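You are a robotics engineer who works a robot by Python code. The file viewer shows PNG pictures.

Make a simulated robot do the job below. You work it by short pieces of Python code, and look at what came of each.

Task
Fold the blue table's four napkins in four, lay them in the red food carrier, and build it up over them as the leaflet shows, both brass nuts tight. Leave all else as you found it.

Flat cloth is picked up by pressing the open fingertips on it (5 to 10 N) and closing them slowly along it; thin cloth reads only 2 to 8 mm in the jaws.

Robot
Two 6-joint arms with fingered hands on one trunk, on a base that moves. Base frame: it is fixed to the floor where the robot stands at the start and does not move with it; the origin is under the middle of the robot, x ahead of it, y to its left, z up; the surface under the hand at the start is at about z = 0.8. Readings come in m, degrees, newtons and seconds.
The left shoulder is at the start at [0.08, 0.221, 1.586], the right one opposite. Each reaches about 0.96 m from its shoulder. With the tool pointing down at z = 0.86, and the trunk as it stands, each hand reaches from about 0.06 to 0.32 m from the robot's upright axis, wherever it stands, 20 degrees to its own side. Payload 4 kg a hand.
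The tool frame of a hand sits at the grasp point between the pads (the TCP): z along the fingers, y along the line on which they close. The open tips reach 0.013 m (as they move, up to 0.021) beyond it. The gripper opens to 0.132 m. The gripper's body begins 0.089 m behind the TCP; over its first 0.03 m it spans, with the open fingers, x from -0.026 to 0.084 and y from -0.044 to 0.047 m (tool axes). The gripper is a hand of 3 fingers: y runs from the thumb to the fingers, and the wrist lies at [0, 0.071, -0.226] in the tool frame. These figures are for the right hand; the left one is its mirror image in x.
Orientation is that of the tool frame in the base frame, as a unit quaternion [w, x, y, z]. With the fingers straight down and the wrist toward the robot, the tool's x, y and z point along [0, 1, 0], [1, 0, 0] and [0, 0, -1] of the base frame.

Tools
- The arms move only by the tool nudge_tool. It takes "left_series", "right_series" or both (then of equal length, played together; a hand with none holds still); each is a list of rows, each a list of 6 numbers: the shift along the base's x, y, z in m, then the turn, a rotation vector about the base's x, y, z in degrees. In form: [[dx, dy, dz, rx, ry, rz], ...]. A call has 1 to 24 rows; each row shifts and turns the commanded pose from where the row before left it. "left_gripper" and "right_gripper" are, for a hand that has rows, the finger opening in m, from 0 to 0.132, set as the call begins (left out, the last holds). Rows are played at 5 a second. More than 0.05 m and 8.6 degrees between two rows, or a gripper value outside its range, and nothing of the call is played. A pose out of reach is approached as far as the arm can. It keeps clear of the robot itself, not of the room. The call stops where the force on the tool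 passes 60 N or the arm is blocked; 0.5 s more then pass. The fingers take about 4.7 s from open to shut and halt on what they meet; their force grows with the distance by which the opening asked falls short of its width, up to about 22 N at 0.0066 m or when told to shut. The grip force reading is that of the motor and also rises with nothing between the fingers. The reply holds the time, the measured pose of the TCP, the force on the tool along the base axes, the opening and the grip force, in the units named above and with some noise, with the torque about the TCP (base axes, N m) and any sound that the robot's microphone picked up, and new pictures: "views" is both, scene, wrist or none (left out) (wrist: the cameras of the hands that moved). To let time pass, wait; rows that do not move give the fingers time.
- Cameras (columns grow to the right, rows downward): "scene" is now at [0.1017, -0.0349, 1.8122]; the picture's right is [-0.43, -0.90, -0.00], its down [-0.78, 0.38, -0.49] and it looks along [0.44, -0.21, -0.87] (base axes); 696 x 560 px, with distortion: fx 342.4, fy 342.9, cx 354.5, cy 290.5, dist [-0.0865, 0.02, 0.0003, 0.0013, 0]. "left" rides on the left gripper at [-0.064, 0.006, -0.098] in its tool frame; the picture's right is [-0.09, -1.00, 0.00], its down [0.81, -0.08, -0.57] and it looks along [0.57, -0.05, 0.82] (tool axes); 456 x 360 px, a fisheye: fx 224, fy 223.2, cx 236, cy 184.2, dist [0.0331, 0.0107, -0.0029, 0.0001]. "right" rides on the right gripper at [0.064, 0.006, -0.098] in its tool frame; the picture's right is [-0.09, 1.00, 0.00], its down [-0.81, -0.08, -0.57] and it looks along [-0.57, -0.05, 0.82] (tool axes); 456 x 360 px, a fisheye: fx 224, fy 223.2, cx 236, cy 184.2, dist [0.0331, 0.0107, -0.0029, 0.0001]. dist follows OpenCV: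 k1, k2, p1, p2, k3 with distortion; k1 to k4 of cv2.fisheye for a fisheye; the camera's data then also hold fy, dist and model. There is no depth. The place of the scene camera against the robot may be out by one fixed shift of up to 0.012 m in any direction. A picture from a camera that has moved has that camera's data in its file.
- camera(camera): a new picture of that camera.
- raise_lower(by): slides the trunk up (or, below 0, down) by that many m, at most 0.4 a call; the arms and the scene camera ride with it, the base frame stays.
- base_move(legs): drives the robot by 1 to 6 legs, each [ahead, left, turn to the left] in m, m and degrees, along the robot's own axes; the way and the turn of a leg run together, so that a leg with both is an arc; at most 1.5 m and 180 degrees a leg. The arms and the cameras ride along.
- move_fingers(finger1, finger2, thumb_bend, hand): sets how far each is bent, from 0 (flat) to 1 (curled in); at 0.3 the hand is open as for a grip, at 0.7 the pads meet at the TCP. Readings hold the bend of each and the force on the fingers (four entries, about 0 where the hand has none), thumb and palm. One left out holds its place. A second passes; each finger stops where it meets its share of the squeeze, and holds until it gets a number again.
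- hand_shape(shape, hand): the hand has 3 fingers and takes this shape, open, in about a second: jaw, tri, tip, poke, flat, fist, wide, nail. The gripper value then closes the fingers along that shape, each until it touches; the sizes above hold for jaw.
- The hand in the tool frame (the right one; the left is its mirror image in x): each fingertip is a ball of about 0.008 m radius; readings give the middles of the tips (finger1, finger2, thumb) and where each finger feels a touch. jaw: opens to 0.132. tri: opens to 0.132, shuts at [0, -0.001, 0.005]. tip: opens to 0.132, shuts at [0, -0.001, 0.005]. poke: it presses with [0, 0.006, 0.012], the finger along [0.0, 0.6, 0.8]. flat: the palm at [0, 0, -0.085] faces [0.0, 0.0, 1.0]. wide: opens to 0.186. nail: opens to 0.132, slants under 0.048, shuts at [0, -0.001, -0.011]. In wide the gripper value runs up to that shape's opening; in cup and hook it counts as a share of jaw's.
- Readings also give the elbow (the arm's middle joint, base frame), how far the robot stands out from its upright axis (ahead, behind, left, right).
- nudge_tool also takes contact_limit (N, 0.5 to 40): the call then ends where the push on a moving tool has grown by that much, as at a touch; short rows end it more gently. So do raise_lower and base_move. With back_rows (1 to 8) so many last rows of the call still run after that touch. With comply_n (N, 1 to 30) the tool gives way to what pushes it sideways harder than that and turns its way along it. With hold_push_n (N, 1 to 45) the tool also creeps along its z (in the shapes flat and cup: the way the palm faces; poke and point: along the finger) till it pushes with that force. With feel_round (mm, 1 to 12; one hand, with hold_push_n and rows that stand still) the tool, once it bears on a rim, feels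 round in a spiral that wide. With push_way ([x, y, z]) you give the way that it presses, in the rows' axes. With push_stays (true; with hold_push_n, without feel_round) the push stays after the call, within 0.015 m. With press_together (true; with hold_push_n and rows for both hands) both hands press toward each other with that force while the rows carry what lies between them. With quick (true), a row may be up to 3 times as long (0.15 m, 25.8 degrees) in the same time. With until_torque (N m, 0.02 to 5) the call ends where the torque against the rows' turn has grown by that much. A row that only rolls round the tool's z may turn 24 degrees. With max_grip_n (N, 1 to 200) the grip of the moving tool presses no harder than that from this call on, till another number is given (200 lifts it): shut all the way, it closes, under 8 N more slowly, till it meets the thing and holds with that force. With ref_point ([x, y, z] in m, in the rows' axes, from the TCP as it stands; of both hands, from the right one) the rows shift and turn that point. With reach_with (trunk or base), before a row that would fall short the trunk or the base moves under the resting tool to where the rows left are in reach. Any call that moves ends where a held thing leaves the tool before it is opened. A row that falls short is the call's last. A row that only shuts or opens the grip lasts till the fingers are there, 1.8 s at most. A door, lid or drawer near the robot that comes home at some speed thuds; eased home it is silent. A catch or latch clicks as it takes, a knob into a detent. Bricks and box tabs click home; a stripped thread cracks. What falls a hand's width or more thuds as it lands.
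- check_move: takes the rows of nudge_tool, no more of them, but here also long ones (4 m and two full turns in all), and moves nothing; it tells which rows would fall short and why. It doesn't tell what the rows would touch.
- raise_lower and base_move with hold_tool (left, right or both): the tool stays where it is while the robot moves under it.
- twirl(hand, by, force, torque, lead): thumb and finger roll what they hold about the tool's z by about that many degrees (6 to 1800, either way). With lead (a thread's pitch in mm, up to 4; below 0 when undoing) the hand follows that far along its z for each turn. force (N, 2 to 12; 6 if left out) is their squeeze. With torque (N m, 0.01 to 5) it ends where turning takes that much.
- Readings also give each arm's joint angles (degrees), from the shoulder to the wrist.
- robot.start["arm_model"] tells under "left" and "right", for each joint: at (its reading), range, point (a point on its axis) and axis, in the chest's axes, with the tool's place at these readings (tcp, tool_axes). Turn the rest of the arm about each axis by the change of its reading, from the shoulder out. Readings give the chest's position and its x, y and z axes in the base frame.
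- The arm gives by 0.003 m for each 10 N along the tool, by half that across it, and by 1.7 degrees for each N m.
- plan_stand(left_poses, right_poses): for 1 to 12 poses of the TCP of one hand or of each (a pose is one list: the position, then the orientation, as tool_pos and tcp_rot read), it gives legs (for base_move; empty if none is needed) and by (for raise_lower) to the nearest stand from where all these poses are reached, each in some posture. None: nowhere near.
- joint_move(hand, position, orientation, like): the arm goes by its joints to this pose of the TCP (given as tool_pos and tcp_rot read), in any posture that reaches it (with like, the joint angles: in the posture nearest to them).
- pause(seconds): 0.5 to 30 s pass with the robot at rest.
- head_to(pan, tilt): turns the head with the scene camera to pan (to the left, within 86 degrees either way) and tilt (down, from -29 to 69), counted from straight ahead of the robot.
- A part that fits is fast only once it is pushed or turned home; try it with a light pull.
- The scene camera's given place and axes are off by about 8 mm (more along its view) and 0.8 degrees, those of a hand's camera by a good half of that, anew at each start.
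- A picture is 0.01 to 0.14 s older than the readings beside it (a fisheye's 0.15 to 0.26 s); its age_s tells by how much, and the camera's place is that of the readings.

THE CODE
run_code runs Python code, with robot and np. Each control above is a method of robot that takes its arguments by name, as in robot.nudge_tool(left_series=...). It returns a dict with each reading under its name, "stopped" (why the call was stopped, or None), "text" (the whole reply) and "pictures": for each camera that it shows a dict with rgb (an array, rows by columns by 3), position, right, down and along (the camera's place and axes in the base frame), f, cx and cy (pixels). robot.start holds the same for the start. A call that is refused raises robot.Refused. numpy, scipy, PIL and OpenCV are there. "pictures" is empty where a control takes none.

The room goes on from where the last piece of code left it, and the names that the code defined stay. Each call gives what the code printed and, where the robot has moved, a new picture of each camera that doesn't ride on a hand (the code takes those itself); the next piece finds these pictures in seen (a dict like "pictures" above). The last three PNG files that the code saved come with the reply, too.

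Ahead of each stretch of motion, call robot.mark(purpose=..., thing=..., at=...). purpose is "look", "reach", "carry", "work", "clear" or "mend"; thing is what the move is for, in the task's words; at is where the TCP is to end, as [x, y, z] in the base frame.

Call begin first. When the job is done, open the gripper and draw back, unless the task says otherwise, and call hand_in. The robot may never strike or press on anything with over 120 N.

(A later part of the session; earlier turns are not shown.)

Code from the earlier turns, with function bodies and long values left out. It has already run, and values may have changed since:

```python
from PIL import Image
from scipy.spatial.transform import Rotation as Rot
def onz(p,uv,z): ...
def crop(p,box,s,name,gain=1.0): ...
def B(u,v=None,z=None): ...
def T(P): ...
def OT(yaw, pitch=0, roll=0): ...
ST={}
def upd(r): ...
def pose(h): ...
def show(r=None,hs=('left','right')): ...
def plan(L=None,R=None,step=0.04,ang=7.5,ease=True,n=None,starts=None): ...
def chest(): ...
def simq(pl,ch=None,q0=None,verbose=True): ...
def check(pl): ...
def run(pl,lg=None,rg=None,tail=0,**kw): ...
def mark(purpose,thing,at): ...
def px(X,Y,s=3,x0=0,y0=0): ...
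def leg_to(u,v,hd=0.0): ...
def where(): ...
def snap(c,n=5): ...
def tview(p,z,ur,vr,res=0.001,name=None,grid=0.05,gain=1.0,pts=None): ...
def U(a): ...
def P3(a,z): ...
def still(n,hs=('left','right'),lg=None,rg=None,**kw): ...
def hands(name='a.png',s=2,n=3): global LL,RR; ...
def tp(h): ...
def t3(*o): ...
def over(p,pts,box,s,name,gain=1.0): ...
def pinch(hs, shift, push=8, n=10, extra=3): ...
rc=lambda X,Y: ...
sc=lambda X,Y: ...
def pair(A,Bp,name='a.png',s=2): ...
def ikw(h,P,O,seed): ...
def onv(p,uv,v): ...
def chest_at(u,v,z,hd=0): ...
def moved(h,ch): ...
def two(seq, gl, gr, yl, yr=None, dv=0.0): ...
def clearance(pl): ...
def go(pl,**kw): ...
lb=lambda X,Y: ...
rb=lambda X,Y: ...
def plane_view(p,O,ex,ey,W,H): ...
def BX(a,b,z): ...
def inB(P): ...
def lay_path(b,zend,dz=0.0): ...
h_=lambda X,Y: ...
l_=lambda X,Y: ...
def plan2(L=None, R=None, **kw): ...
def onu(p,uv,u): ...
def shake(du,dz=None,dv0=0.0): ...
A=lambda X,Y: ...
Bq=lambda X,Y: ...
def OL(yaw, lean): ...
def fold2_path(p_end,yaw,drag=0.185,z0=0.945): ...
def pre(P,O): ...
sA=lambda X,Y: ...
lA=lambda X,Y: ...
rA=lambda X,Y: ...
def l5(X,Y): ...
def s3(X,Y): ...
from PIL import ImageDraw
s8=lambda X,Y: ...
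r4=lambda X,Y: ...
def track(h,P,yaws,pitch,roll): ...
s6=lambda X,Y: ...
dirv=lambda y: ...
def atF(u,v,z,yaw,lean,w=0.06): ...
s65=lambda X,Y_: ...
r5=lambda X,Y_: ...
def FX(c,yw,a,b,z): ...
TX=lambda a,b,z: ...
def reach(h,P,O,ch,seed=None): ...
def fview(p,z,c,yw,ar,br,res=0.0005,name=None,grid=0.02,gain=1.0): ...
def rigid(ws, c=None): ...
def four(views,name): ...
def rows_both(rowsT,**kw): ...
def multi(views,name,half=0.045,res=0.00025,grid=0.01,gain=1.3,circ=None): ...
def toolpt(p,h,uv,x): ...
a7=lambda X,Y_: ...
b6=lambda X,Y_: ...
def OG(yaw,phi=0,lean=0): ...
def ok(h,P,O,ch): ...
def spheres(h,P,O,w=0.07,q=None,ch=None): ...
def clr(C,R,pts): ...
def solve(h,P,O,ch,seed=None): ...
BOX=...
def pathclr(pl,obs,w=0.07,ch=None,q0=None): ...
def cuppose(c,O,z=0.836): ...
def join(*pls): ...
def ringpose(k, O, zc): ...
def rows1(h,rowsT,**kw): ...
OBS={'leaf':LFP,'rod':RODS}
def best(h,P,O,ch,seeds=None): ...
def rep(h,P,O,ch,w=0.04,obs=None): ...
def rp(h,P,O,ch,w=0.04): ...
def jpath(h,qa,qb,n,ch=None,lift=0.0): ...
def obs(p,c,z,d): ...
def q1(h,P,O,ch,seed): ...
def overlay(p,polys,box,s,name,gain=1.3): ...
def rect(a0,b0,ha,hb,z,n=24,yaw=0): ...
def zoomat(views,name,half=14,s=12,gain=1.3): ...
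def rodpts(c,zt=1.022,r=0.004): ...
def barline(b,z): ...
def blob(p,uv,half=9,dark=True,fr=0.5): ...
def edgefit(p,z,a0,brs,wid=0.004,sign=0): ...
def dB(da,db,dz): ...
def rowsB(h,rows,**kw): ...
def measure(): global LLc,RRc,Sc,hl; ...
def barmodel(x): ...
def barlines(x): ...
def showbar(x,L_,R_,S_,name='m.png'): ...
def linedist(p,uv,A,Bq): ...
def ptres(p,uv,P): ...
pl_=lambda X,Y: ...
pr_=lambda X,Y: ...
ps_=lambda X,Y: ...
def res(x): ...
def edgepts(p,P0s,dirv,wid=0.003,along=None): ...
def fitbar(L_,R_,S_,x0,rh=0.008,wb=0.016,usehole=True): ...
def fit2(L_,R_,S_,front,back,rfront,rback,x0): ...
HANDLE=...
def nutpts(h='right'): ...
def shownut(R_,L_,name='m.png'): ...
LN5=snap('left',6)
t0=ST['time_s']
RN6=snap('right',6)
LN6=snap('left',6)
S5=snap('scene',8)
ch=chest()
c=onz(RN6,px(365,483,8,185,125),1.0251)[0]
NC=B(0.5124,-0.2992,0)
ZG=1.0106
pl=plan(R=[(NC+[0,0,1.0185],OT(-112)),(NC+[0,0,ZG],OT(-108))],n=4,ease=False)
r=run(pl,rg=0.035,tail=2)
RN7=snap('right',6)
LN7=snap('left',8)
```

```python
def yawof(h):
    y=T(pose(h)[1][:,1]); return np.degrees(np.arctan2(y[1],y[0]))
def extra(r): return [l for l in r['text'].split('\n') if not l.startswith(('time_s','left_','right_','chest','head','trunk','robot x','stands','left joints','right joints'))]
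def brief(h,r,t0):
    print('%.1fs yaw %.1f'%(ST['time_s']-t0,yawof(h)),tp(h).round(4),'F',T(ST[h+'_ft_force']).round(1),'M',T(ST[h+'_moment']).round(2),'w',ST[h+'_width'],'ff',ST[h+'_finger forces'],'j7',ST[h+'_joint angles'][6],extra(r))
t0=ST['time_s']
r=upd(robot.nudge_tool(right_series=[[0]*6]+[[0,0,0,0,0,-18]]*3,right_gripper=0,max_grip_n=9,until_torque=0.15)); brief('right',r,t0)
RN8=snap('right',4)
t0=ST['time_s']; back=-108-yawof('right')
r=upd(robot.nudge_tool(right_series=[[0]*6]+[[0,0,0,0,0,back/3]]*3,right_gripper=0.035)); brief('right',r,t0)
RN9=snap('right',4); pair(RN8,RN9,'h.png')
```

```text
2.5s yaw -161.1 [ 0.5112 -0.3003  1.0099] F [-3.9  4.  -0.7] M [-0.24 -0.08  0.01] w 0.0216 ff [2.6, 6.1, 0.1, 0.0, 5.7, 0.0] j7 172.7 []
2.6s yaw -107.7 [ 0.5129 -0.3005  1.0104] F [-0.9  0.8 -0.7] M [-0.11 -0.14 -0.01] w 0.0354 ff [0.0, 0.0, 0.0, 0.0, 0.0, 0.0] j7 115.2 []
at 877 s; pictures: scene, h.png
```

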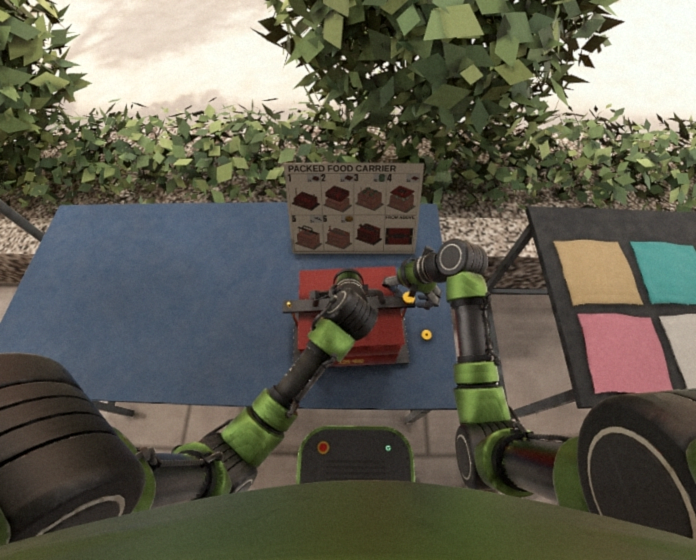

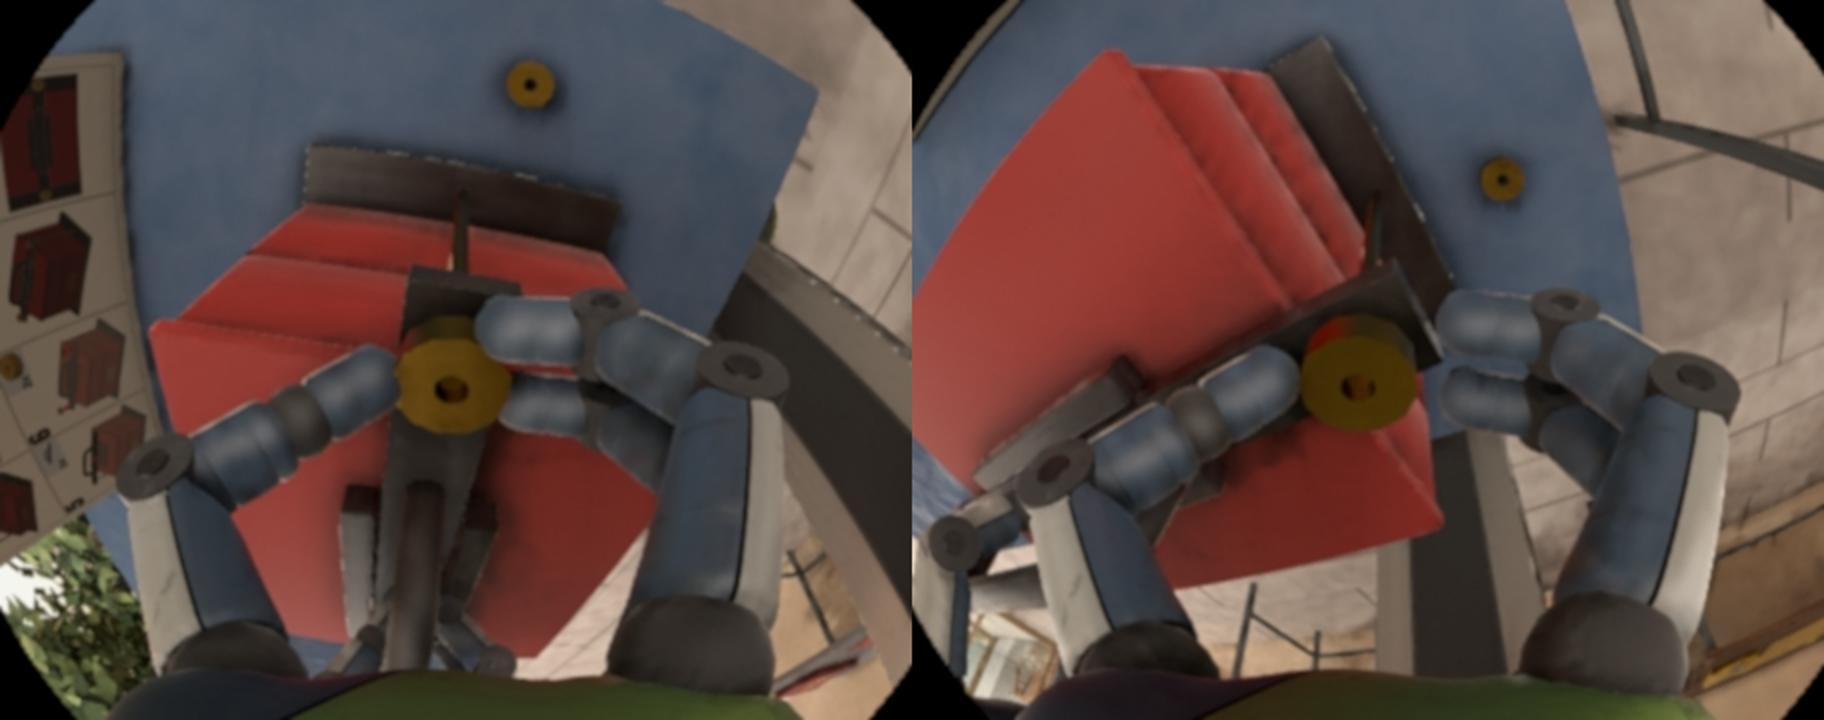

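```python
def yawrange(h,P,ch,y0,seed,lim=(112,168)):
    q0,e=solve(h,P,OT(y0),ch,seed)
    ok=lambda q,e: e<0.001 and abs(q[5])<=lim[0] and abs(q[6])<=lim[1] and q[3]>14
    if not ok(q0,e): return None
    out=[]; qs=[q0]
    for sg in(-1,1):
        q=q0; y=y0
        while abs(y-y0)<150:
            q2,e=solve(h,P,OT(y+sg*3),ch,q)
            if not ok(q2,e): break
            q=q2; y+=sg*3; qs.append(q)
        out.append(y)
    qs=np.array(qs); return out,'elbow',int(qs[:,3].min()),int(qs[:,3].max()),'j5',int(np.abs(qs[:,5]).max())
PRr=BX(0,-0.151,1.008); PLr=BX(0,0.149,1.008)
for u in (-0.04,-0.08,-0.11,-0.14,-0.17):
  for v in (-0.173,-0.09):
    c2=chest_at(u,v,1.586)
    print((u,v),'R0',yawrange('right',PRr,c2,-60,[0,25,0,60,30,-100,60]),'| Rneg',yawrange('right',PRr,c2,150,[0,25,0,60,-30,-80,-120]),'| Lneg',yawrange('right',PLr,c2,170,[-30,25,0,60,-30,-80,-120]),'| hold',q1('left',*pose('left'),c2,ST['left_joint angles']))
```

```text
(-0.04, -0.173) R0 ([-159, -57], 'elbow', 72, 94, 'j5', 111) | Rneg ([78, 180], 'elbow', 72, 94, 'j5', 111) | Lneg ([113, 212], 'elbow', 20, 67, 'j5', 90) | hold (-54, -136)
(-0.04, -0.09) R0 None | Rneg ([72, 171], 'elbow', 75, 95, 'j5', 110) | Lneg ([77, 203], 'elbow', 39, 80, 'j5', 111) | hold (-59, -126)
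(-0.08, -0.173) R0 ([-159, -48], 'elbow', 57, 86, 'j5', 111) | Rneg ([69, 180], 'elbow', 57, 86, 'j5', 111) | Lneg ([137, 209], 'elbow', 21, 57, 'j5', 74) | hold (-52, -137)
(-0.08, -0.09) R0 ([-168, -60], 'elbow', 61, 88, 'j5', 111) | Rneg ([63, 171], 'elbow', 61, 88, 'j5', 111) | Lneg ([86, 203], 'elbow', 14, 72, 'j5', 98) | hold (-55, -127)
(-0.11, -0.173) R0 ([-159, -33], 'elbow', 39, 80, 'j5', 111) | Rneg ([51, 180], 'elbow', 38, 80, 'j5', 111) | Lneg ([155, 209], 'elbow', 21, 48, 'j5', 61) | hold (-50, -139)
(-0.11, -0.09) R0 ([-168, -48], 'elbow', 45, 81, 'j5', 111) | Rneg ([51, 171], 'elbow', 46, 81, 'j5', 111) | Lneg ([110, 200], 'elbow', 20, 64, 'j5', 86) | hold (-53, -128)
(-0.14, -0.173) R0 ([-162, -42], 'elbow', 16, 72, 'j5', 99) | Rneg ([63, 180], 'elbow', 21, 72, 'j5', 99) | Lneg None | hold (-48, -139)
(-0.14, -0.09) R0 ([-168, -42], 'elbow', 18, 74, 'j5', 103) | Rneg ([45, 171], 'elbow', 19, 74, 'j5', 103) | Lneg ([131, 200], 'elbow', 22, 56, 'j5', 73) | hold (-50, -128)
(-0.17, -0.173) R0 None | Rneg ([90, 180], 'elbow', 21, 64, 'j5', 85) | Lneg None | hold (-45, -139)
(-0.17, -0.09) R0 None | Rneg ([75, 171], 'elbow', 18, 66, 'j5', 89) | Lneg ([152, 200], 'elbow', 22, 46, 'j5', 58) | hold (-46, -127)
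at 877 s; pictures: none, as the robot has not moved
```

```python
def rotrows(d,mx=24.0):
    n=int(np.ceil(abs(d)/mx-1e-6)); return [[0,0,0,0,0,d/n]]*n
def corr(h,P,O):
    P0,O0_=pose(h); rv=np.degrees(Rot.from_matrix(O@O0_.T).as_rotvec()); return list(np.round(P-P0,5)),rv
TURNED={'R':83.0,'L':0.0}; LOG=[]
def stroke(h,key,C,y0,y1,zg,grip=9,tq=0.15,push=2,op=0.034,back=True):
    t0=ST['time_s']; ya=yawof(h); d=(y1-ya+180)%360-180
    kw=dict(hold_push_n=push) if push else {}
    r=upd(robot.nudge_tool(**{h+'_series':[[0]*6]+rotrows(d),h+'_gripper':0},max_grip_n=grip,until_torque=tq,**kw)); brief(h,r,t0)
    done=-((yawof(h)-ya+180)%360-180); TURNED[key]+=done; LOG.append((key,TURNED[key],tp(h)[2],ST[h+'_moment'][2],r['stopped']))
    if r['stopped'] or not back: return r
    t0=ST['time_s']; d=(y0-yawof(h)+180)%360-180
    r2=upd(robot.nudge_tool(**{h+'_series':[[0]*6]+rotrows(d),h+'_gripper':op})); 
    dp,rv=corr(h,C+[0,0,zg],OT(y0))
    brief(h,r2,t0); print('   off',T(dp).round(4),rv.round(1))
    return r2
LNa=snap('left',10)
for i in range(2):
    r=stroke('right','R',NC,-109,-157,1.0106)
    if r['stopped']: break
```

```text
3.1s yaw -157.1 [ 0.5103 -0.3008  1.0083] F [-3.3 -1.3  1.3] M [-0.05  0.01  0.03] w 0.0219 ff [3.9, 5.8, 0.0, 0.1, 5.3, 0.0] j7 167.6 []
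2.4s yaw -109.0 [ 0.5124 -0.3007  1.0084] F [ 0.2  0.7 -0.8] M [-0.06 -0.    0.  ] w 0.0338 ff [0.1, 0.1, 0.0, 0.0, 0.2, 0.0] j7 116.3 []
   off [-0.      0.0015  0.0022] [-0.1  0.   0. ]
2.8s yaw -156.8 [ 0.5108 -0.3006  1.0067] F [-4.2 -0.6  1.2] M [-0.09 -0.03  0.03] w 0.0211 ff [4.0, 7.0, 0.1, 0.1, 6.1, 0.0] j7 167.1 []
2.4s yaw -109.1 [ 0.5129 -0.2999  1.0069] F [-0.6  1.  -0.4] M [-0.15 -0.11 -0.03] w 0.0343 ff [0.1, 0.0, 0.0, 0.1, 0.1, 0.1] j7 116.3 []
   off [-0.0005  0.0007  0.0037] [0.1 0.2 0.1]
at 887 s; pictures: scene
```

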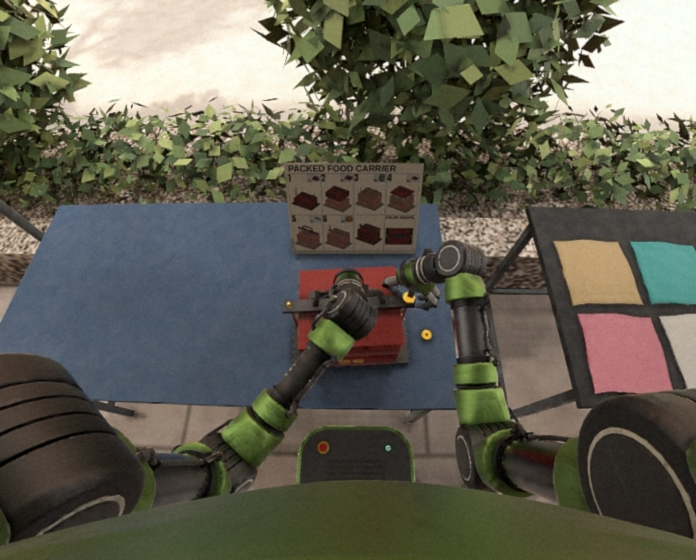

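```python
LNb=snap('left',10); RN=snap('right',5)
def strip(ps,box,s,name,gain=1.2):
    ims=[overlay(p,[],np.array(box),s,None,gain) for p in ps]
    im=Image.new('RGB',((ims[0].width+6)*len(ims),ims[0].height))
    for i,x in enumerate(ims):
        d=ImageDraw.Draw(x)
        for y in range(0,x.height,5*s): d.line([0,y,12,y],fill='cyan'); d.line([x.width-12,y,x.width,y],fill='cyan')
        im.paste(x,(i*(x.width+6),0))
    im.save(name)
strip([LN5,LN7,LNa,LNb],(200,285,232,322),13,'m.png')
def nutz(p,a=-0.0025,b=-0.152,uv0=None):
    uv=blob(p,uv0,2) if False else None
for p in (LN5,LN7,LNa,LNb):
    g=p['rgb'][300:322,208:214].astype(float); col=g[...,1].mean(1); 
    print(np.round(col).astype(int).tolist(), p['st']['left_tool_pos'])
crop(RN,(150,110,310,250),5,'h.png',1.5)
```

```text
[40, 41, 42, 42, 42, 48, 75, 113, 147, 172, 174, 175, 174, 168, 162, 143, 95, 52, 36, 26, 21, 21] [0.4611, -0.2524, 1.0177]
[43, 43, 44, 45, 46, 46, 53, 83, 122, 147, 150, 152, 159, 148, 137, 114, 83, 69, 66, 67, 65, 61] [0.461, -0.2522, 1.0175]
[42, 43, 45, 46, 48, 50, 63, 95, 133, 152, 155, 160, 163, 151, 138, 115, 87, 76, 72, 72, 65, 61] [0.461, -0.2522, 1.0175]
[40, 41, 42, 43, 44, 48, 75, 127, 158, 171, 173, 177, 180, 175, 171, 130, 81, 60, 53, 47, 31, 20] [0.461, -0.2523, 1.0175]
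at 887 s; pictures: m.png, h.png
```

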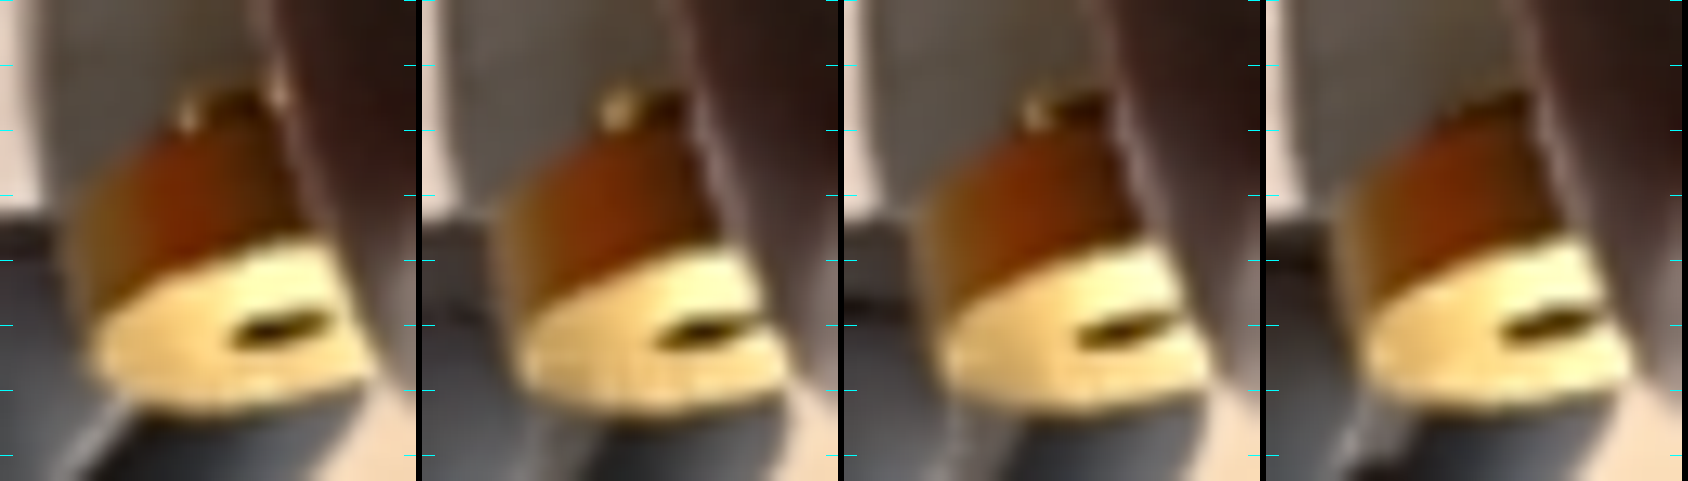

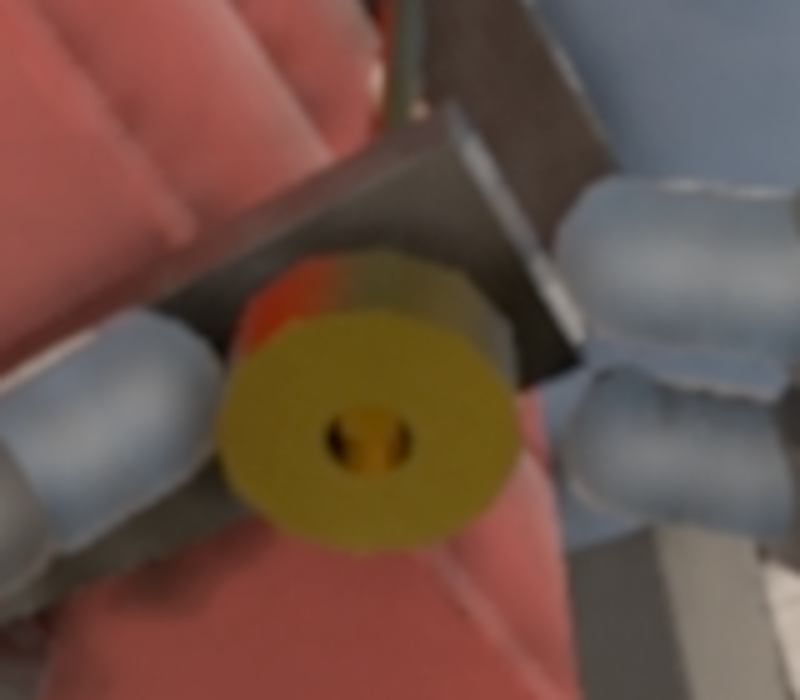

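```python
ch=chest()
print('left at R rod',yawrange('left',BX(0,-0.151,1.01),ch,-160,ST['left_joint angles']),yawrange('left',BX(0,-0.151,1.0),ch,-160,ST['left_joint angles']))
print('right at L rod',yawrange('right',BX(0,0.149,1.01),ch,170,[-30,25,0,60,-30,-80,-120]))
def nailsph(h,P,O,w=0.035):
    S=[((0,-0.064,-0.046),0.011),((0,-0.042,-0.025),0.009),((0,-w/2-0.008,-0.011),0.008),((0,-0.04,-0.083),0.012)]
    for x in(-0.012,0.012): S+=[((x,0.061,-0.046),0.011),((x,0.042,-0.02),0.009),((x,w/2+0.008,-0.011),0.008),((x,0.04,-0.083),0.012)]
    S+=[(((1 if h=='right' else -1)*0.068,0.006,-0.105),0.024)]
    return np.array([T(P+O@np.array(c)) for c,_ in S]),np.array([r for _,r in S])
for yw in(-100,-105,-110,-115,-120,-125): print(yw,'thumb side' if False else '',[round(clr(*nailsph('left',BX(-0.001,-0.151,z),OT(yw)),HANDLE)-0.008,4) for z in(1.01,1.0)],'| right hand at L rod',yw+220,[round(clr(*nailsph('right',BX(-0.001,0.149,z),OT(-yw+7.2)),HANDLE)-0.008,4) for z in(1.01,1.0)],-yw+7.2)
# paths
PR0=pose('right')[0]; PL0,OL0=pose('left')
PRa=PR0+B(0,-0.012,0.035); qa,_=solve('right',PRa,OT(-109),ch,ST['right_joint angles'])
PRb=B(0.52,-0.44,1.06); qa2,_=solve('right',PRb,OT(-100,15),ch,qa)
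WR=B(0.40,-0.52,1.0); OWR=OT(130); qb,e=solve('right',WR,OWR,ch,[0,0,0,110,-30,-90,-130]); print(qa2.round(),qb.round(),e)
wr=[(PRa,OT(-109)),(PRb,OT(-100,15))]+jpath('right',qa2,qb,6)
for P,O in wr: print(T(P).round(3),T(O[:,2]).round(2))
plR=plan(R=wr,ang=8.2); simq(plR); pathclr(plR,{**OBS,'box':BOX+[0,0,0.01],'handle':HANDLE},0.04); clearance(plR); check(plR)
```

```text
left at R rod ([-211, -109], 'elbow', 64, 89, 'j5', 110) ([-211, -106], 'elbow', 61, 87, 'j5', 110)
right at L rod ([110, 215], 'elbow', 58, 86, 'j5', 110)
-100  [0.0018, -0.0008] | right hand at L rod 120 [0.0018, -0.0008] 107.2
-105  [0.0067, 0.0044] | right hand at L rod 115 [0.0067, 0.0044] 112.2
-110  [0.0119, 0.0097] | right hand at L rod 110 [0.0119, 0.0097] 117.2
-115  [0.0173, 0.0151] | right hand at L rod 105 [0.0173, 0.0151] 122.2
-120  [0.0227, 0.0205] | right hand at L rod 100 [0.0227, 0.0205] 127.2
-125  [0.0266, 0.0259] | right hand at L rod 95 [0.0266, 0.0259] 132.2
[  20.   -3.    0.  114.   45. -101.   88.] [  18.  -21.    0.  121.  -22.  -67. -145.] 7.430770522248717e-05
[ 0.513 -0.312  1.042] [ 0.  0. -1.]
[ 0.52 -0.44  1.06] [ 0.26  0.   -0.97]
[ 0.562 -0.475  1.067] [ 0.62 -0.17 -0.77]
[ 0.583 -0.477  1.086] [ 0.85 -0.09 -0.52]
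[ 0.575 -0.455  1.086] [ 0.89  0.17 -0.42]
[ 0.534 -0.438  1.058] [ 0.72  0.39 -0.58]
[ 0.47  -0.457  1.017] [ 0.38  0.36 -0.85]
[ 0.4  -0.52  1.  ] [ 0. -0. -1.]
right n 36 maxerr 0.0000 at 4 min [  -4  -21  105  -22 -101 -145] max [ 20  -1 121  45 -67 117] end [  18  -21  121  -22  -67 -145]
{'right': {'leaf': 0.321, 'rod': 0.014, 'box': 0.006, 'handle': 0.026}}
min axis distance between arms 0.153
every row is in reach
right fingertips at the last pose, as now bent (base frame): [[0.427, -0.524, 1.081], [0.439, -0.543, 1.089], [0.413, -0.562, 1.048]]
at 887 s; pictures: scene
```

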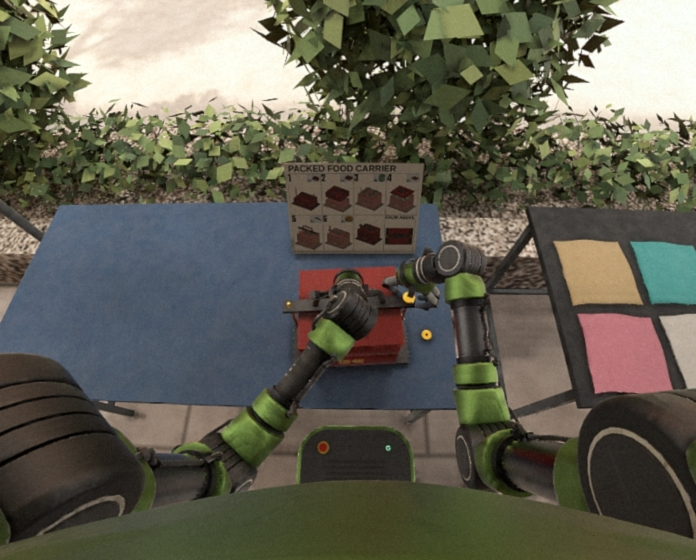

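```python
PRa=PR0+B(0,0,0.03)
plR=plan(R=[(PRa,OT(-109)),(PRb,OT(-100,15))]+jpath('right',qa2,qb,6),ang=8.2)
n=len(plR['right']['rows'])
up1=plan(L=[(PL0+dB(0.001,0,0.016),OL0)],n=2,ease=False)
P1=up1['left']['P'][-1]
wait=plan(L=[(P1,OL0)],n=9,ease=False,starts={'left':(P1,OL0)})
OLn=OT(-172)
up2=plan(L=[(P1-OL0[:,2]*0.03,OL0),(BX(-0.008,-0.01,1.095),OL(-174,8)),(BX(-0.003,-0.03,1.105),OLn)],n=n-11,starts={'left':(P1,OL0)})
pl={**plR,**join(up1,wait,up2)}
simq(pl); cl=clearance(pl); assert cl>0.135
mark('clear','first brass nut: the right hand makes room for the left',WR)
r=go(pl,lg=0.055); print(r['stopped']); show()
hands('h.png',n=5)
```

```text
right n 36 maxerr 0.0000 at 4 min [  -4  -21  105  -22 -101 -145] max [ 20  -1 121  45 -67 118] end [  18  -21  121  -22  -67 -145]
left n 36 maxerr 0.0001 at 20 min [ -39   -7  109  -38  -89 -142] max [ -37    6  118  -27  -62 -132] end [ -37    6  113  -27  -89 -142]
min axis distance between arms 0.152
right n 36 maxerr 0.0000 at 4 min [  -4  -21  105  -22 -101 -145] max [ 20  -1 121  45 -67 118] end [  18  -21  121  -22  -67 -145]
left n 36 maxerr 0.0001 at 20 min [ -39   -7  109  -38  -89 -142] max [ -37    6  118  -27  -62 -132] end [ -37    6  113  -27  -89 -142]
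None
left T [ 0.5017 -0.1775  1.1008] z [-0.  0. -1.] y [-0.99 -0.14  0.  ] F [ 0.4  0.3 -0.7] w 0.0551 g 0.0 ff [0.0, 0.1, 0.0, 0.0, 0.1, 0.1] q [ -37    6  113  -27  -89 -142]
right T [ 0.3999 -0.5202  0.9998] z [-0.    0.01 -1.  ] y [-0.64  0.77  0.01] F [ 0.1  1.3 -1.4] w 0.0343 g 0.1 ff [0.0, 0.1, 0.0, 0.1, 0.1, 0.0] q [  18  -21  122  -22  -67 -145]
at 896 s; pictures: scene, h.png
```

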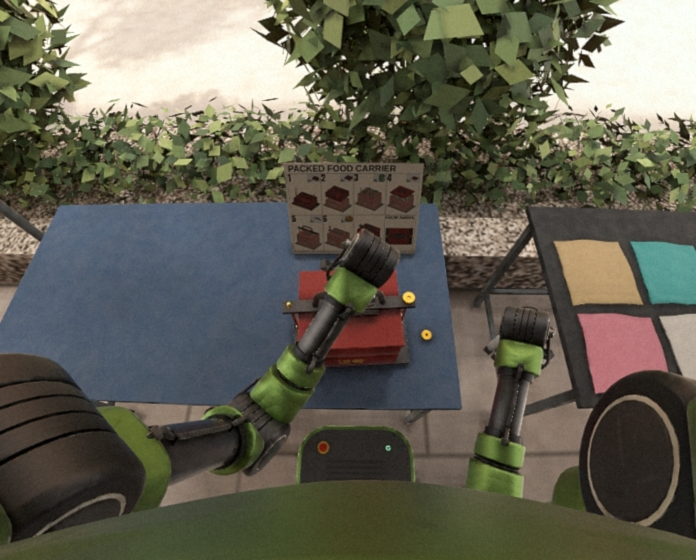

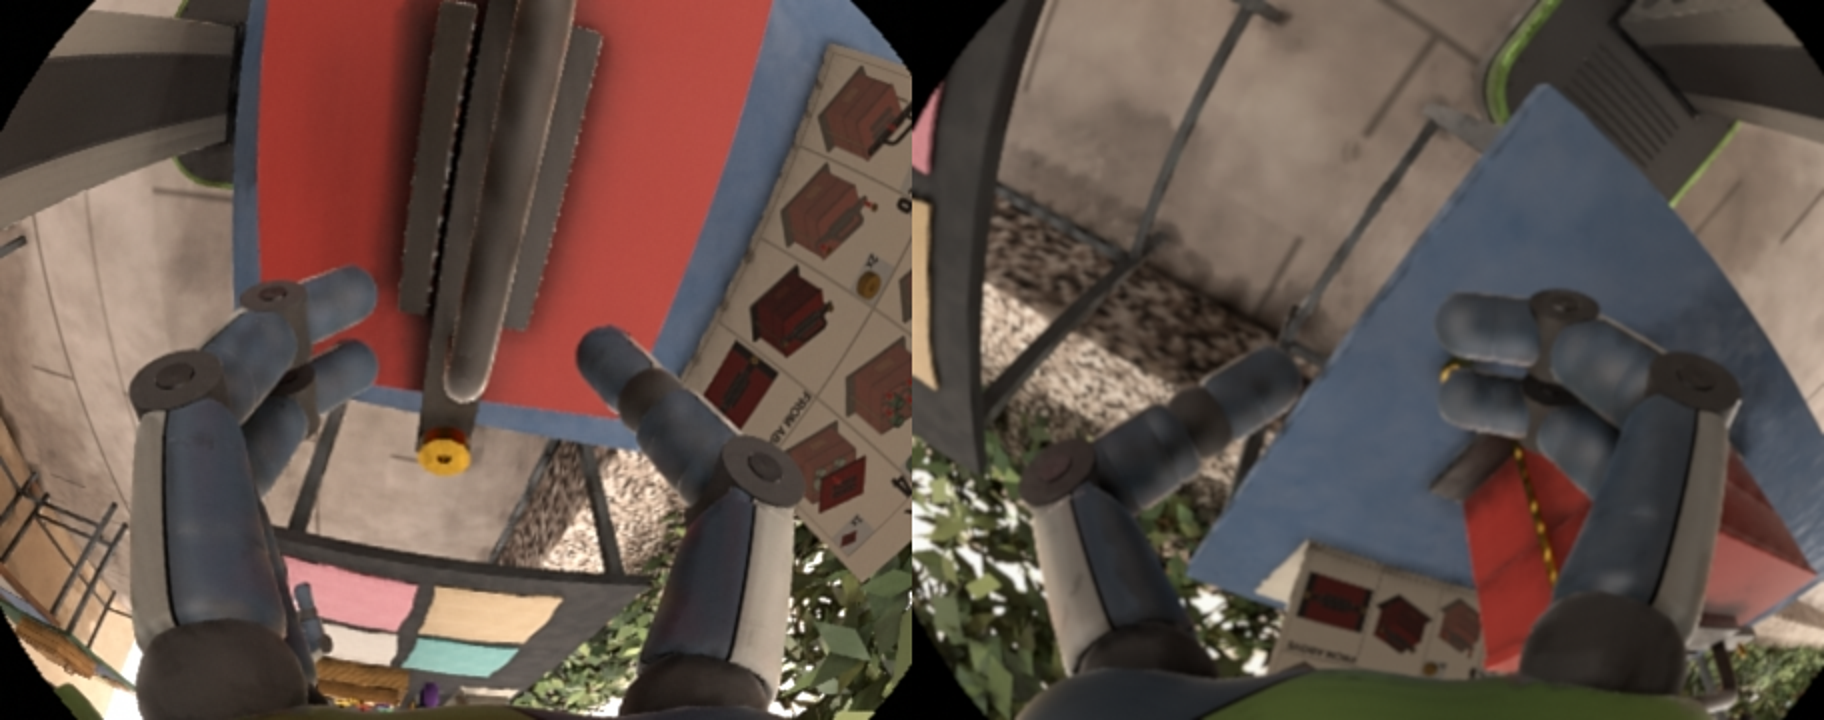

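```python
NCL=B(0.5118,-0.2992,0)
mark('reach','the first brass nut',NCL+[0,0,1.009])
r=upd(robot.hand_shape(shape='nail',hand='left')); print(r['stopped'],ST['left_width'])
OLs=OT(-114)
pl=plan(L=[(NCL+B(0,0.02,1.10),OT(-145)),(NCL+[0,0,1.075],OT(-122)),(NCL+[0,0,1.034],OLs)],n=18)
simq(pl); cl=clearance(pl); assert cl>0.135
for i,(P,O) in enumerate(zip(pl['left']['P'],pl['left']['O'])):
    w=max(0.035,0.132-0.028*0.2*i); C,R_=spheres('left',P,O,w); 
    if i%3==0 or i==18: print(i,round(w,3),round(clr(C,R_,HANDLE)-0.008,3),round(P[2],3))
r=go(pl,lg=0.035,tail=3); print(r['stopped']); show(hs=('left',)); print(ST['left_fingertips'])
LM1=snap('left',8)
multi([(LM1,T(NCL)[:2],z) for z in (1.0245,1.0115)],'m.png',half=0.03,res=0.00015,grid=0.005,circ=(0.004,0.0145)); crop(LM1,(0,0,456,360),2,'h.png',1.2)
```

```text
None 0.1315
left n 18 maxerr 0.0002 at 1 min [ -49    6   70  -42 -112 -142] max [-37  28 113 -27 -89 -76] end [ -49   28   70  -39 -112  -76]
min axis distance between arms 0.168
0 0.132 0.065 1.101
3 0.115 0.057 1.1
6 0.098 0.051 1.1
9 0.082 0.052 1.098
12 0.065 0.043 1.087
15 0.048 0.04 1.076
18 0.035 0.023 1.034
left n 18 maxerr 0.0002 at 1 min [ -49    6   70  -42 -112 -142] max [-37  28 113 -27 -89 -76] end [ -49   28   70  -39 -112  -76]
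None
left T [ 0.5116 -0.2998  1.034 ] z [-0. -0. -1.] y [-0.41 -0.91  0.  ] F [ 0.9 -0.3 -0.2] w 0.0343 g 0.1 ff [0.0, 0.1, 0.0, 0.0, 0.0, 0.1] q [ -49   27   71  -39 -112  -76]
[[-0.0125, 0.0263, -0.0097], [0.0119, 0.0253, -0.0099], [0.0, -0.0254, -0.0121]]
at 901 s; pictures: scene, m.png, h.png
```

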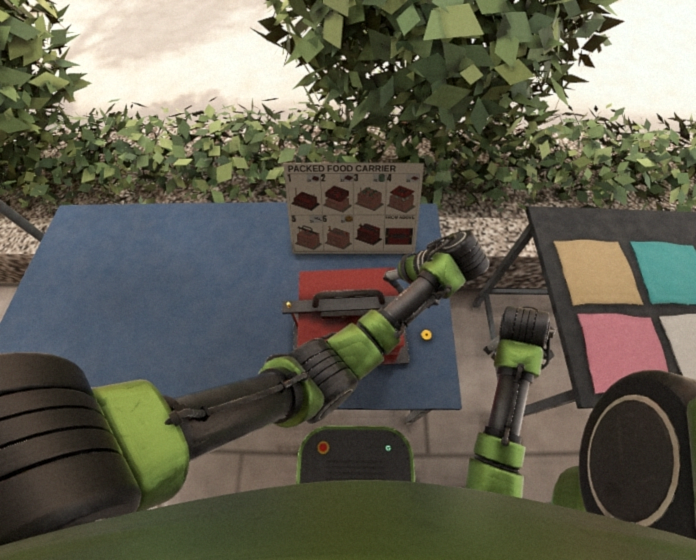

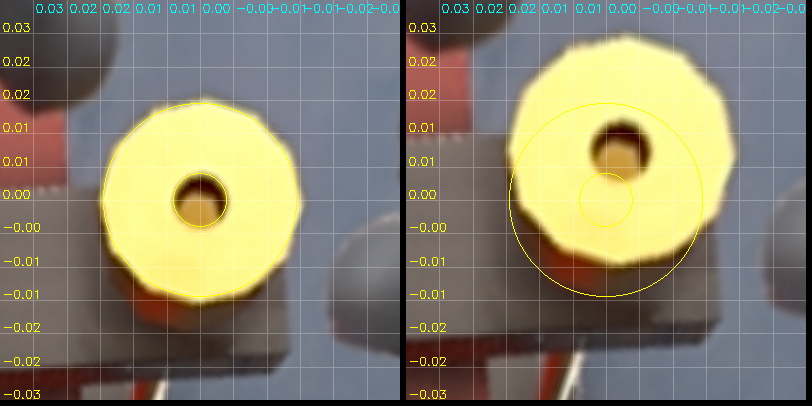

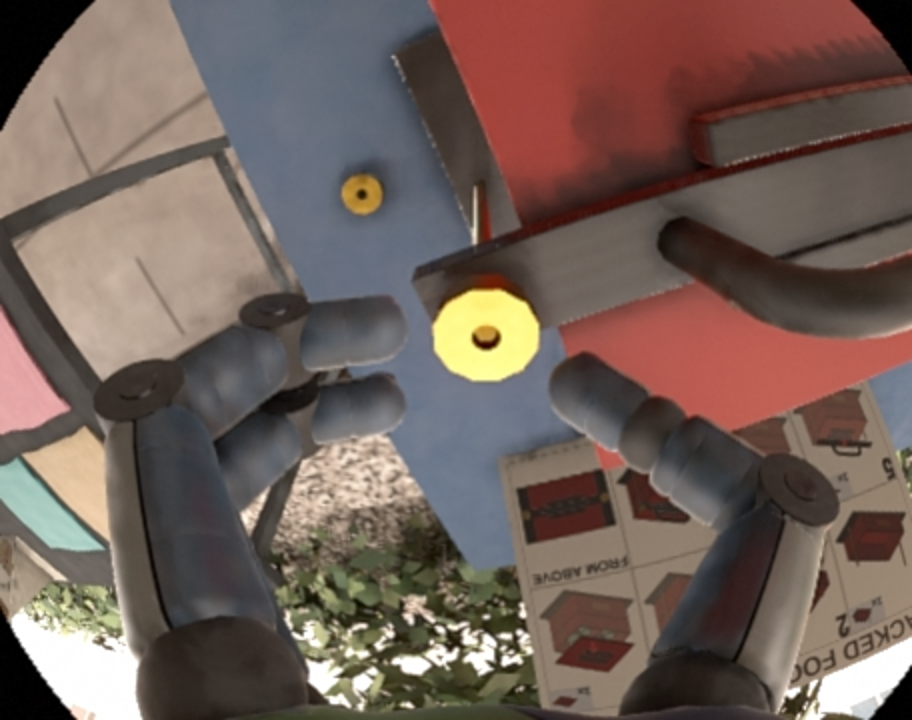

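```python
mark('work','screw down the first brass nut',NCL+[0,0,1.001])
pl=plan(L=[(NCL+[0,0,1.0095],OT(-112))],n=3)
r=go(pl); show(hs=('left',))
def stroke(h,key,d,dz,grip=9,tq=0.15,op=0.035,back=True):
    t0=ST['time_s']; ya=yawof(h)
    r=upd(robot.nudge_tool(**{h+'_series':[[0]*6]+rotrows(-d),h+'_gripper':0},max_grip_n=grip,until_torque=tq)); brief(h,r,t0)
    done=-((yawof(h)-ya+180)%360-180); TURNED[key]+=done; LOG.append((key,TURNED[key],tp(h)[2],ST[h+'_moment'][2],r['stopped']))
    if r['stopped'] or not back: print('STOP',r['stopped']); return r
    t0=ST['time_s']
    r2=upd(robot.nudge_tool(**{h+'_series':[[0]*6]+rotrows(d)+[[0,0,dz,0,0,0]],h+'_gripper':op})); brief(h,r2,t0)
    return r2
for i in range(2):
    r=stroke('left','R',96,-0.00053)
    if r['stopped']: break
print(TURNED)
LM2=snap('left',8); multi([(LM2,T(NCL)[:2],z) for z in (1.0245,1.0235,1.0225)],'m.png',half=0.03,res=0.00015,grid=0.005,circ=(0.004,0.015))
```

```text
left n 3 maxerr 0.0001 at 3 min [ -49   28   66  -39 -112  -76] max [ -49   28   70  -38 -110  -71] end [ -49   28   66  -38 -110  -71]
left T [ 0.5122 -0.2989  1.0091] z [ 0. -0. -1.] y [-0.37 -0.93 -0.  ] F [0.  0.  0.1] w 0.0343 g 0.0 ff [0.1, 0.0, 0.1, 0.1, 0.0, 0.1] q [ -49   28   66  -38 -110  -72]
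2.6s yaw 151.8 [ 0.5105 -0.2986  1.0088] F [-4.7  3.5 -0.1] M [-0.09  0.04  0.04] w 0.0213 ff [7.0, 3.3, 0.0, 0.1, 3.7, 0.1] j7 -162.6 []
2.9s yaw -112.3 [ 0.5124 -0.2994  1.0088] F [ 0.3  0.3 -0.5] M [-0.05  0.04 -0.01] w 0.0359 ff [0.0, 0.0, 0.0, 0.0, 0.0, 0.0] j7 -71.4 []
2.6s yaw 151.7 [ 0.5106 -0.2988  1.0081] F [-5.2  1.  -0.6] M [0.   0.04 0.05] w 0.0219 ff [6.0, 3.9, 0.0, 0.0, 3.9, 0.0] j7 -162.8 []
3.0s yaw -111.7 [ 0.5123 -0.299   1.0084] F [ 0.3 -0.3  0. ] M [0.   0.   0.01] w 0.0354 ff [0.0, 0.1, 0.0, 0.0, 0.0, 0.0] j7 -71.1 []
{'R': np.float64(372.4071264872596), 'L': 0.0}
at 913 s; pictures: scene, m.png
```

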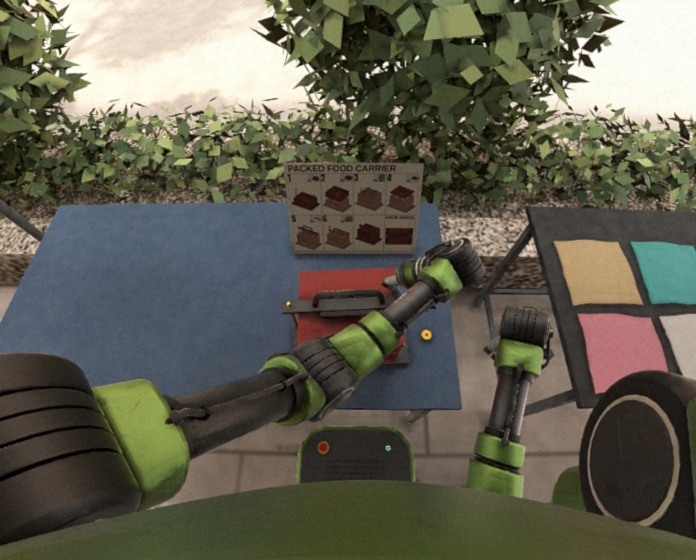

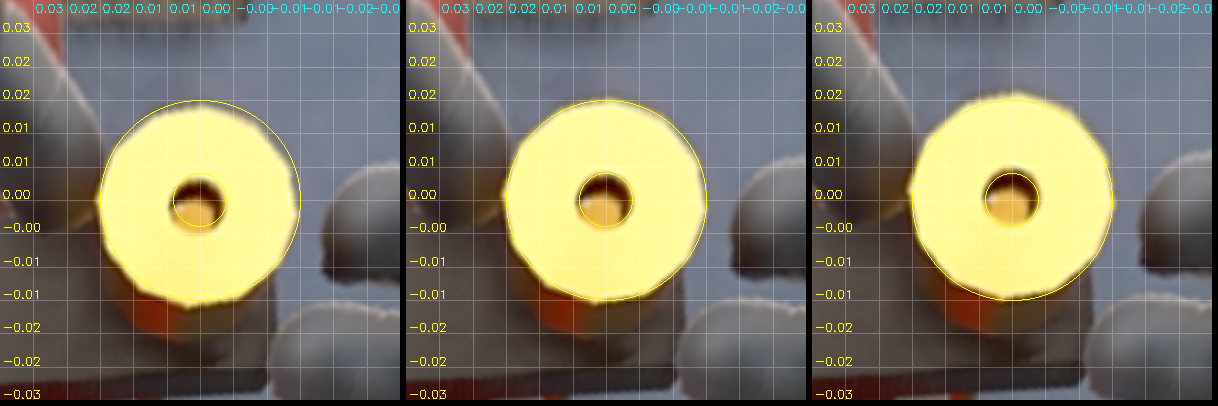

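```python
OFF=0.0022
def stroke(h,key,d,dz,grip=9,tq=0.15,op=0.034,back=True,pre=None):
    t0=ST['time_s']; ya=yawof(h); ref=lambda: [round(float(x),5) for x in pose(h)[1][:,1]*OFF]
    r=upd(robot.nudge_tool(**{h+'_series':[[0]*6]+rotrows(-d),h+'_gripper':0},max_grip_n=grip,until_torque=tq,ref_point=ref())); brief(h,r,t0)
    done=-((yawof(h)-ya+180)%360-180); TURNED[key]+=done; LOG.append((key,TURNED[key],tp(h)[2],ST[h+'_moment'][2],r['stopped']))
    if r['stopped'] or not back: print('STOP',r['stopped']); return r
    t0=ST['time_s']
    r2=upd(robot.nudge_tool(**{h+'_series':[[0]*6]+rotrows(d)+[[0,0,dz,0,0,0]],h+'_gripper':op},ref_point=ref())); brief(h,r2,t0)
    return r2
try: print(robot.check_move(left_series=rotrows(-96),ref_point=[0.001,0.002,0])['text'][:200])
except Exception as e: print('chk',e)
r=upd(robot.nudge_tool(left_series=[list(-pose('left')[1][:,1]*OFF+[0,0,-0.0003])+[0,0,0]]))
try:
    for i in range(3):
        r=stroke('left','R',96,-0.00055)
        if r['stopped']: break
except robot.Refused as e: print('refused',e)
print(TURNED)
LM2=snap('left',8); multi([(LM2,T(NCL)[:2],z) for z in (1.0225,1.0215,1.0205)],'m.png',half=0.03,res=0.00015,grid=0.005,circ=(0.004,0.015))
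```

```text
every row is in reach
left fingertips at the last pose, as now bent (base frame): [[0.424, -0.372, 1.02], [0.408, -0.39, 1.02], [0.456, -0.415, 1.021]]
2.4s yaw 151.8 [ 0.5126 -0.3     1.0075] F [-3.1  2.5 -0.1] M [-0.12  0.07  0.02] w 0.0219 ff [5.8, 2.9, 0.1, 0.1, 4.2, 0.0] j7 -162.7 []
2.7s yaw -111.7 [ 0.5134 -0.2972  1.0075] F [ 0.5 -0.2 -0.8] M [0.02 0.06 0.02] w 0.0346 ff [0.0, 0.0, 0.0, 0.0, 0.1, 0.0] j7 -71.2 []
2.5s yaw 152.0 [ 0.513  -0.2999  1.0069] F [-2.5  0.6 -0.3] M [-0.03  0.09  0.01] w 0.0227 ff [4.3, 4.2, 0.0, 0.0, 4.7, 0.0] j7 -162.5 []
2.3s yaw -111.9 [ 0.5129 -0.2971  1.0068] F [ 0.1 -0.1 -0.5] M [-0.01 -0.   -0.01] w 0.0335 ff [0.0, 0.0, 0.0, 0.0, 0.0, 0.0] j7 -71.3 []
2.5s yaw 151.8 [ 0.5134 -0.2997  1.0061] F [-1.2  2.2  0.1] M [-0.1   0.01  0.01] w 0.0224 ff [4.6, 3.7, 0.0, 0.0, 5.8, 0.0] j7 -162.8 []
2.6s yaw -111.9 [ 0.5128 -0.2969  1.0062] F [ 0.4 -0.3 -0.3] M [ 0.03 -0.   -0.01] w 0.0332 ff [0.0, 0.0, 0.0, 0.0, 0.1, 0.1] j7 -71.3 []
{'R': np.float64(661.1715242958204), 'L': 0.0}
at 929 s; pictures: scene, m.png
```

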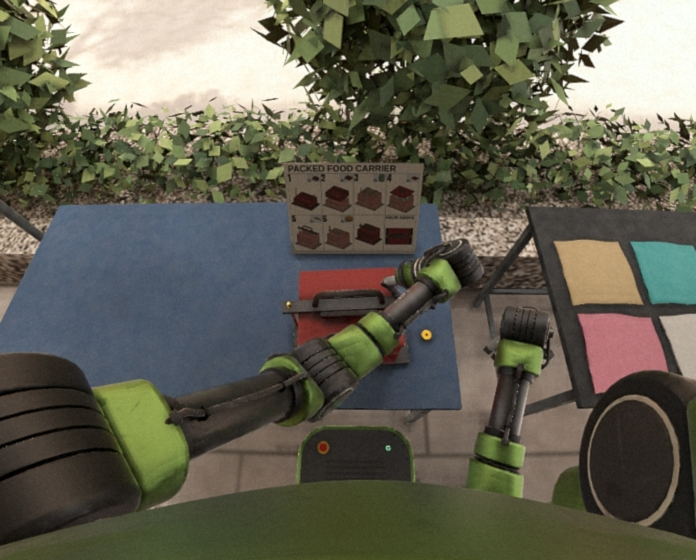

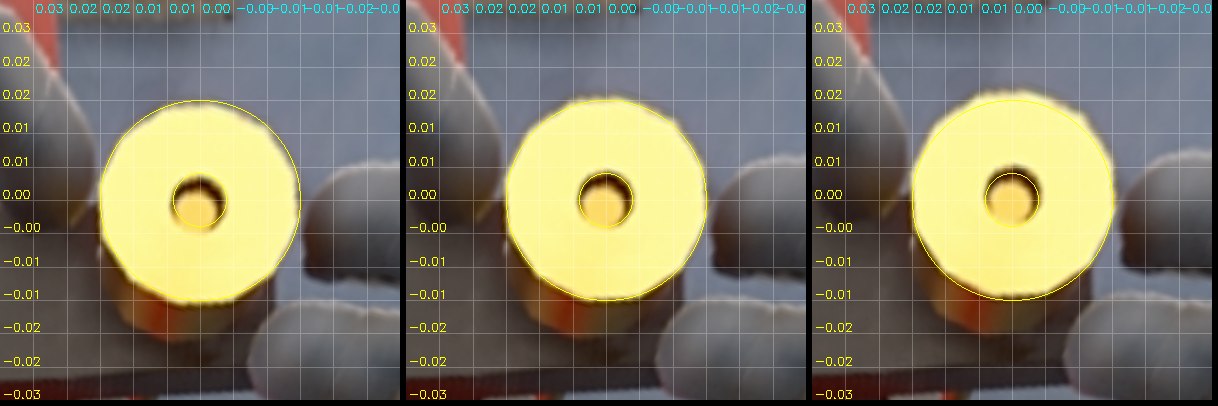

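```python
for i in range(10):
    r=stroke('left','R',96,-0.00046)
    if r['stopped']: break
print(TURNED)
LM2=snap('left',8); multi([(LM2,T(NCL)[:2],z) for z in (1.0175,1.0165,1.0155,1.002)],'m.png',half=0.03,res=0.00015,grid=0.005,circ=(0.004,0.015))
S5=snap('scene',8); crop(S5,(270,250,450,380),7,'m2.png',1.4)
```

```text
2.4s yaw 151.6 [ 0.5136 -0.2995  1.0054] F [-1.9  4.  -0.4] M [-0.05  0.05  0.01] w 0.0219 ff [5.6, 5.1, 0.1, 0.1, 6.2, 0.0] j7 -163.0 []
2.8s yaw -111.8 [ 0.513  -0.2966  1.006 ] F [ 0.8 -0.  -0.8] M [0.01 0.08 0.02] w 0.034 ff [0.0, 0.0, 0.0, 0.0, 0.0, 0.0] j7 -71.2 []
2.6s yaw 151.8 [ 0.5136 -0.2996  1.0051] F [-0.7  2.7 -0.2] M [-0.03  0.11  0.03] w 0.0213 ff [4.5, 5.2, 0.0, 0.0, 7.4, 0.0] j7 -162.6 []
2.8s yaw -112.1 [ 0.5121 -0.2963  1.0055] F [ 0.3 -0.  -0.5] M [-0.    0.01  0.  ] w 0.0332 ff [0.0, 0.1, 0.1, 0.0, 0.0, 0.0] j7 -71.4 []
2.5s yaw 152.0 [ 0.512  -0.3011  1.0047] F [-5.8 -2.3 -0.5] M [-0.03  0.06  0.01] w 0.0211 ff [5.2, 6.6, 0.0, 0.1, 5.1, 0.0] j7 -162.2 []
3.0s yaw -112.1 [ 0.5171 -0.2983  1.0045] F [10.1 -3.6 -0.2] M [ 0.03  0.09 -0.31] w 0.0362 ff [6.9, 0.0, 0.0, 0.0, 14.1, 0.1] j7 -71.0 []
2.3s yaw -172.9 [ 0.5125 -0.2987  1.0046] F [-2.8 -1.8  1.2] M [-0.07 -0.02  0.05] w 0.0235 ff [4.3, 4.1, 0.1, 0.0, 4.3, 0.0] j7 -123.6 ['stopped in row 4 (left hand): the held thing left the tool; the commanded pose is now the measured one']
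STOP stopped in row 4 (left hand): the held thing left the tool; the commanded pose is now the measured one
{'R': np.float64(1010.6905653192053), 'L': 0.0}
at 947 s; pictures: scene, m.png, m2.png
```

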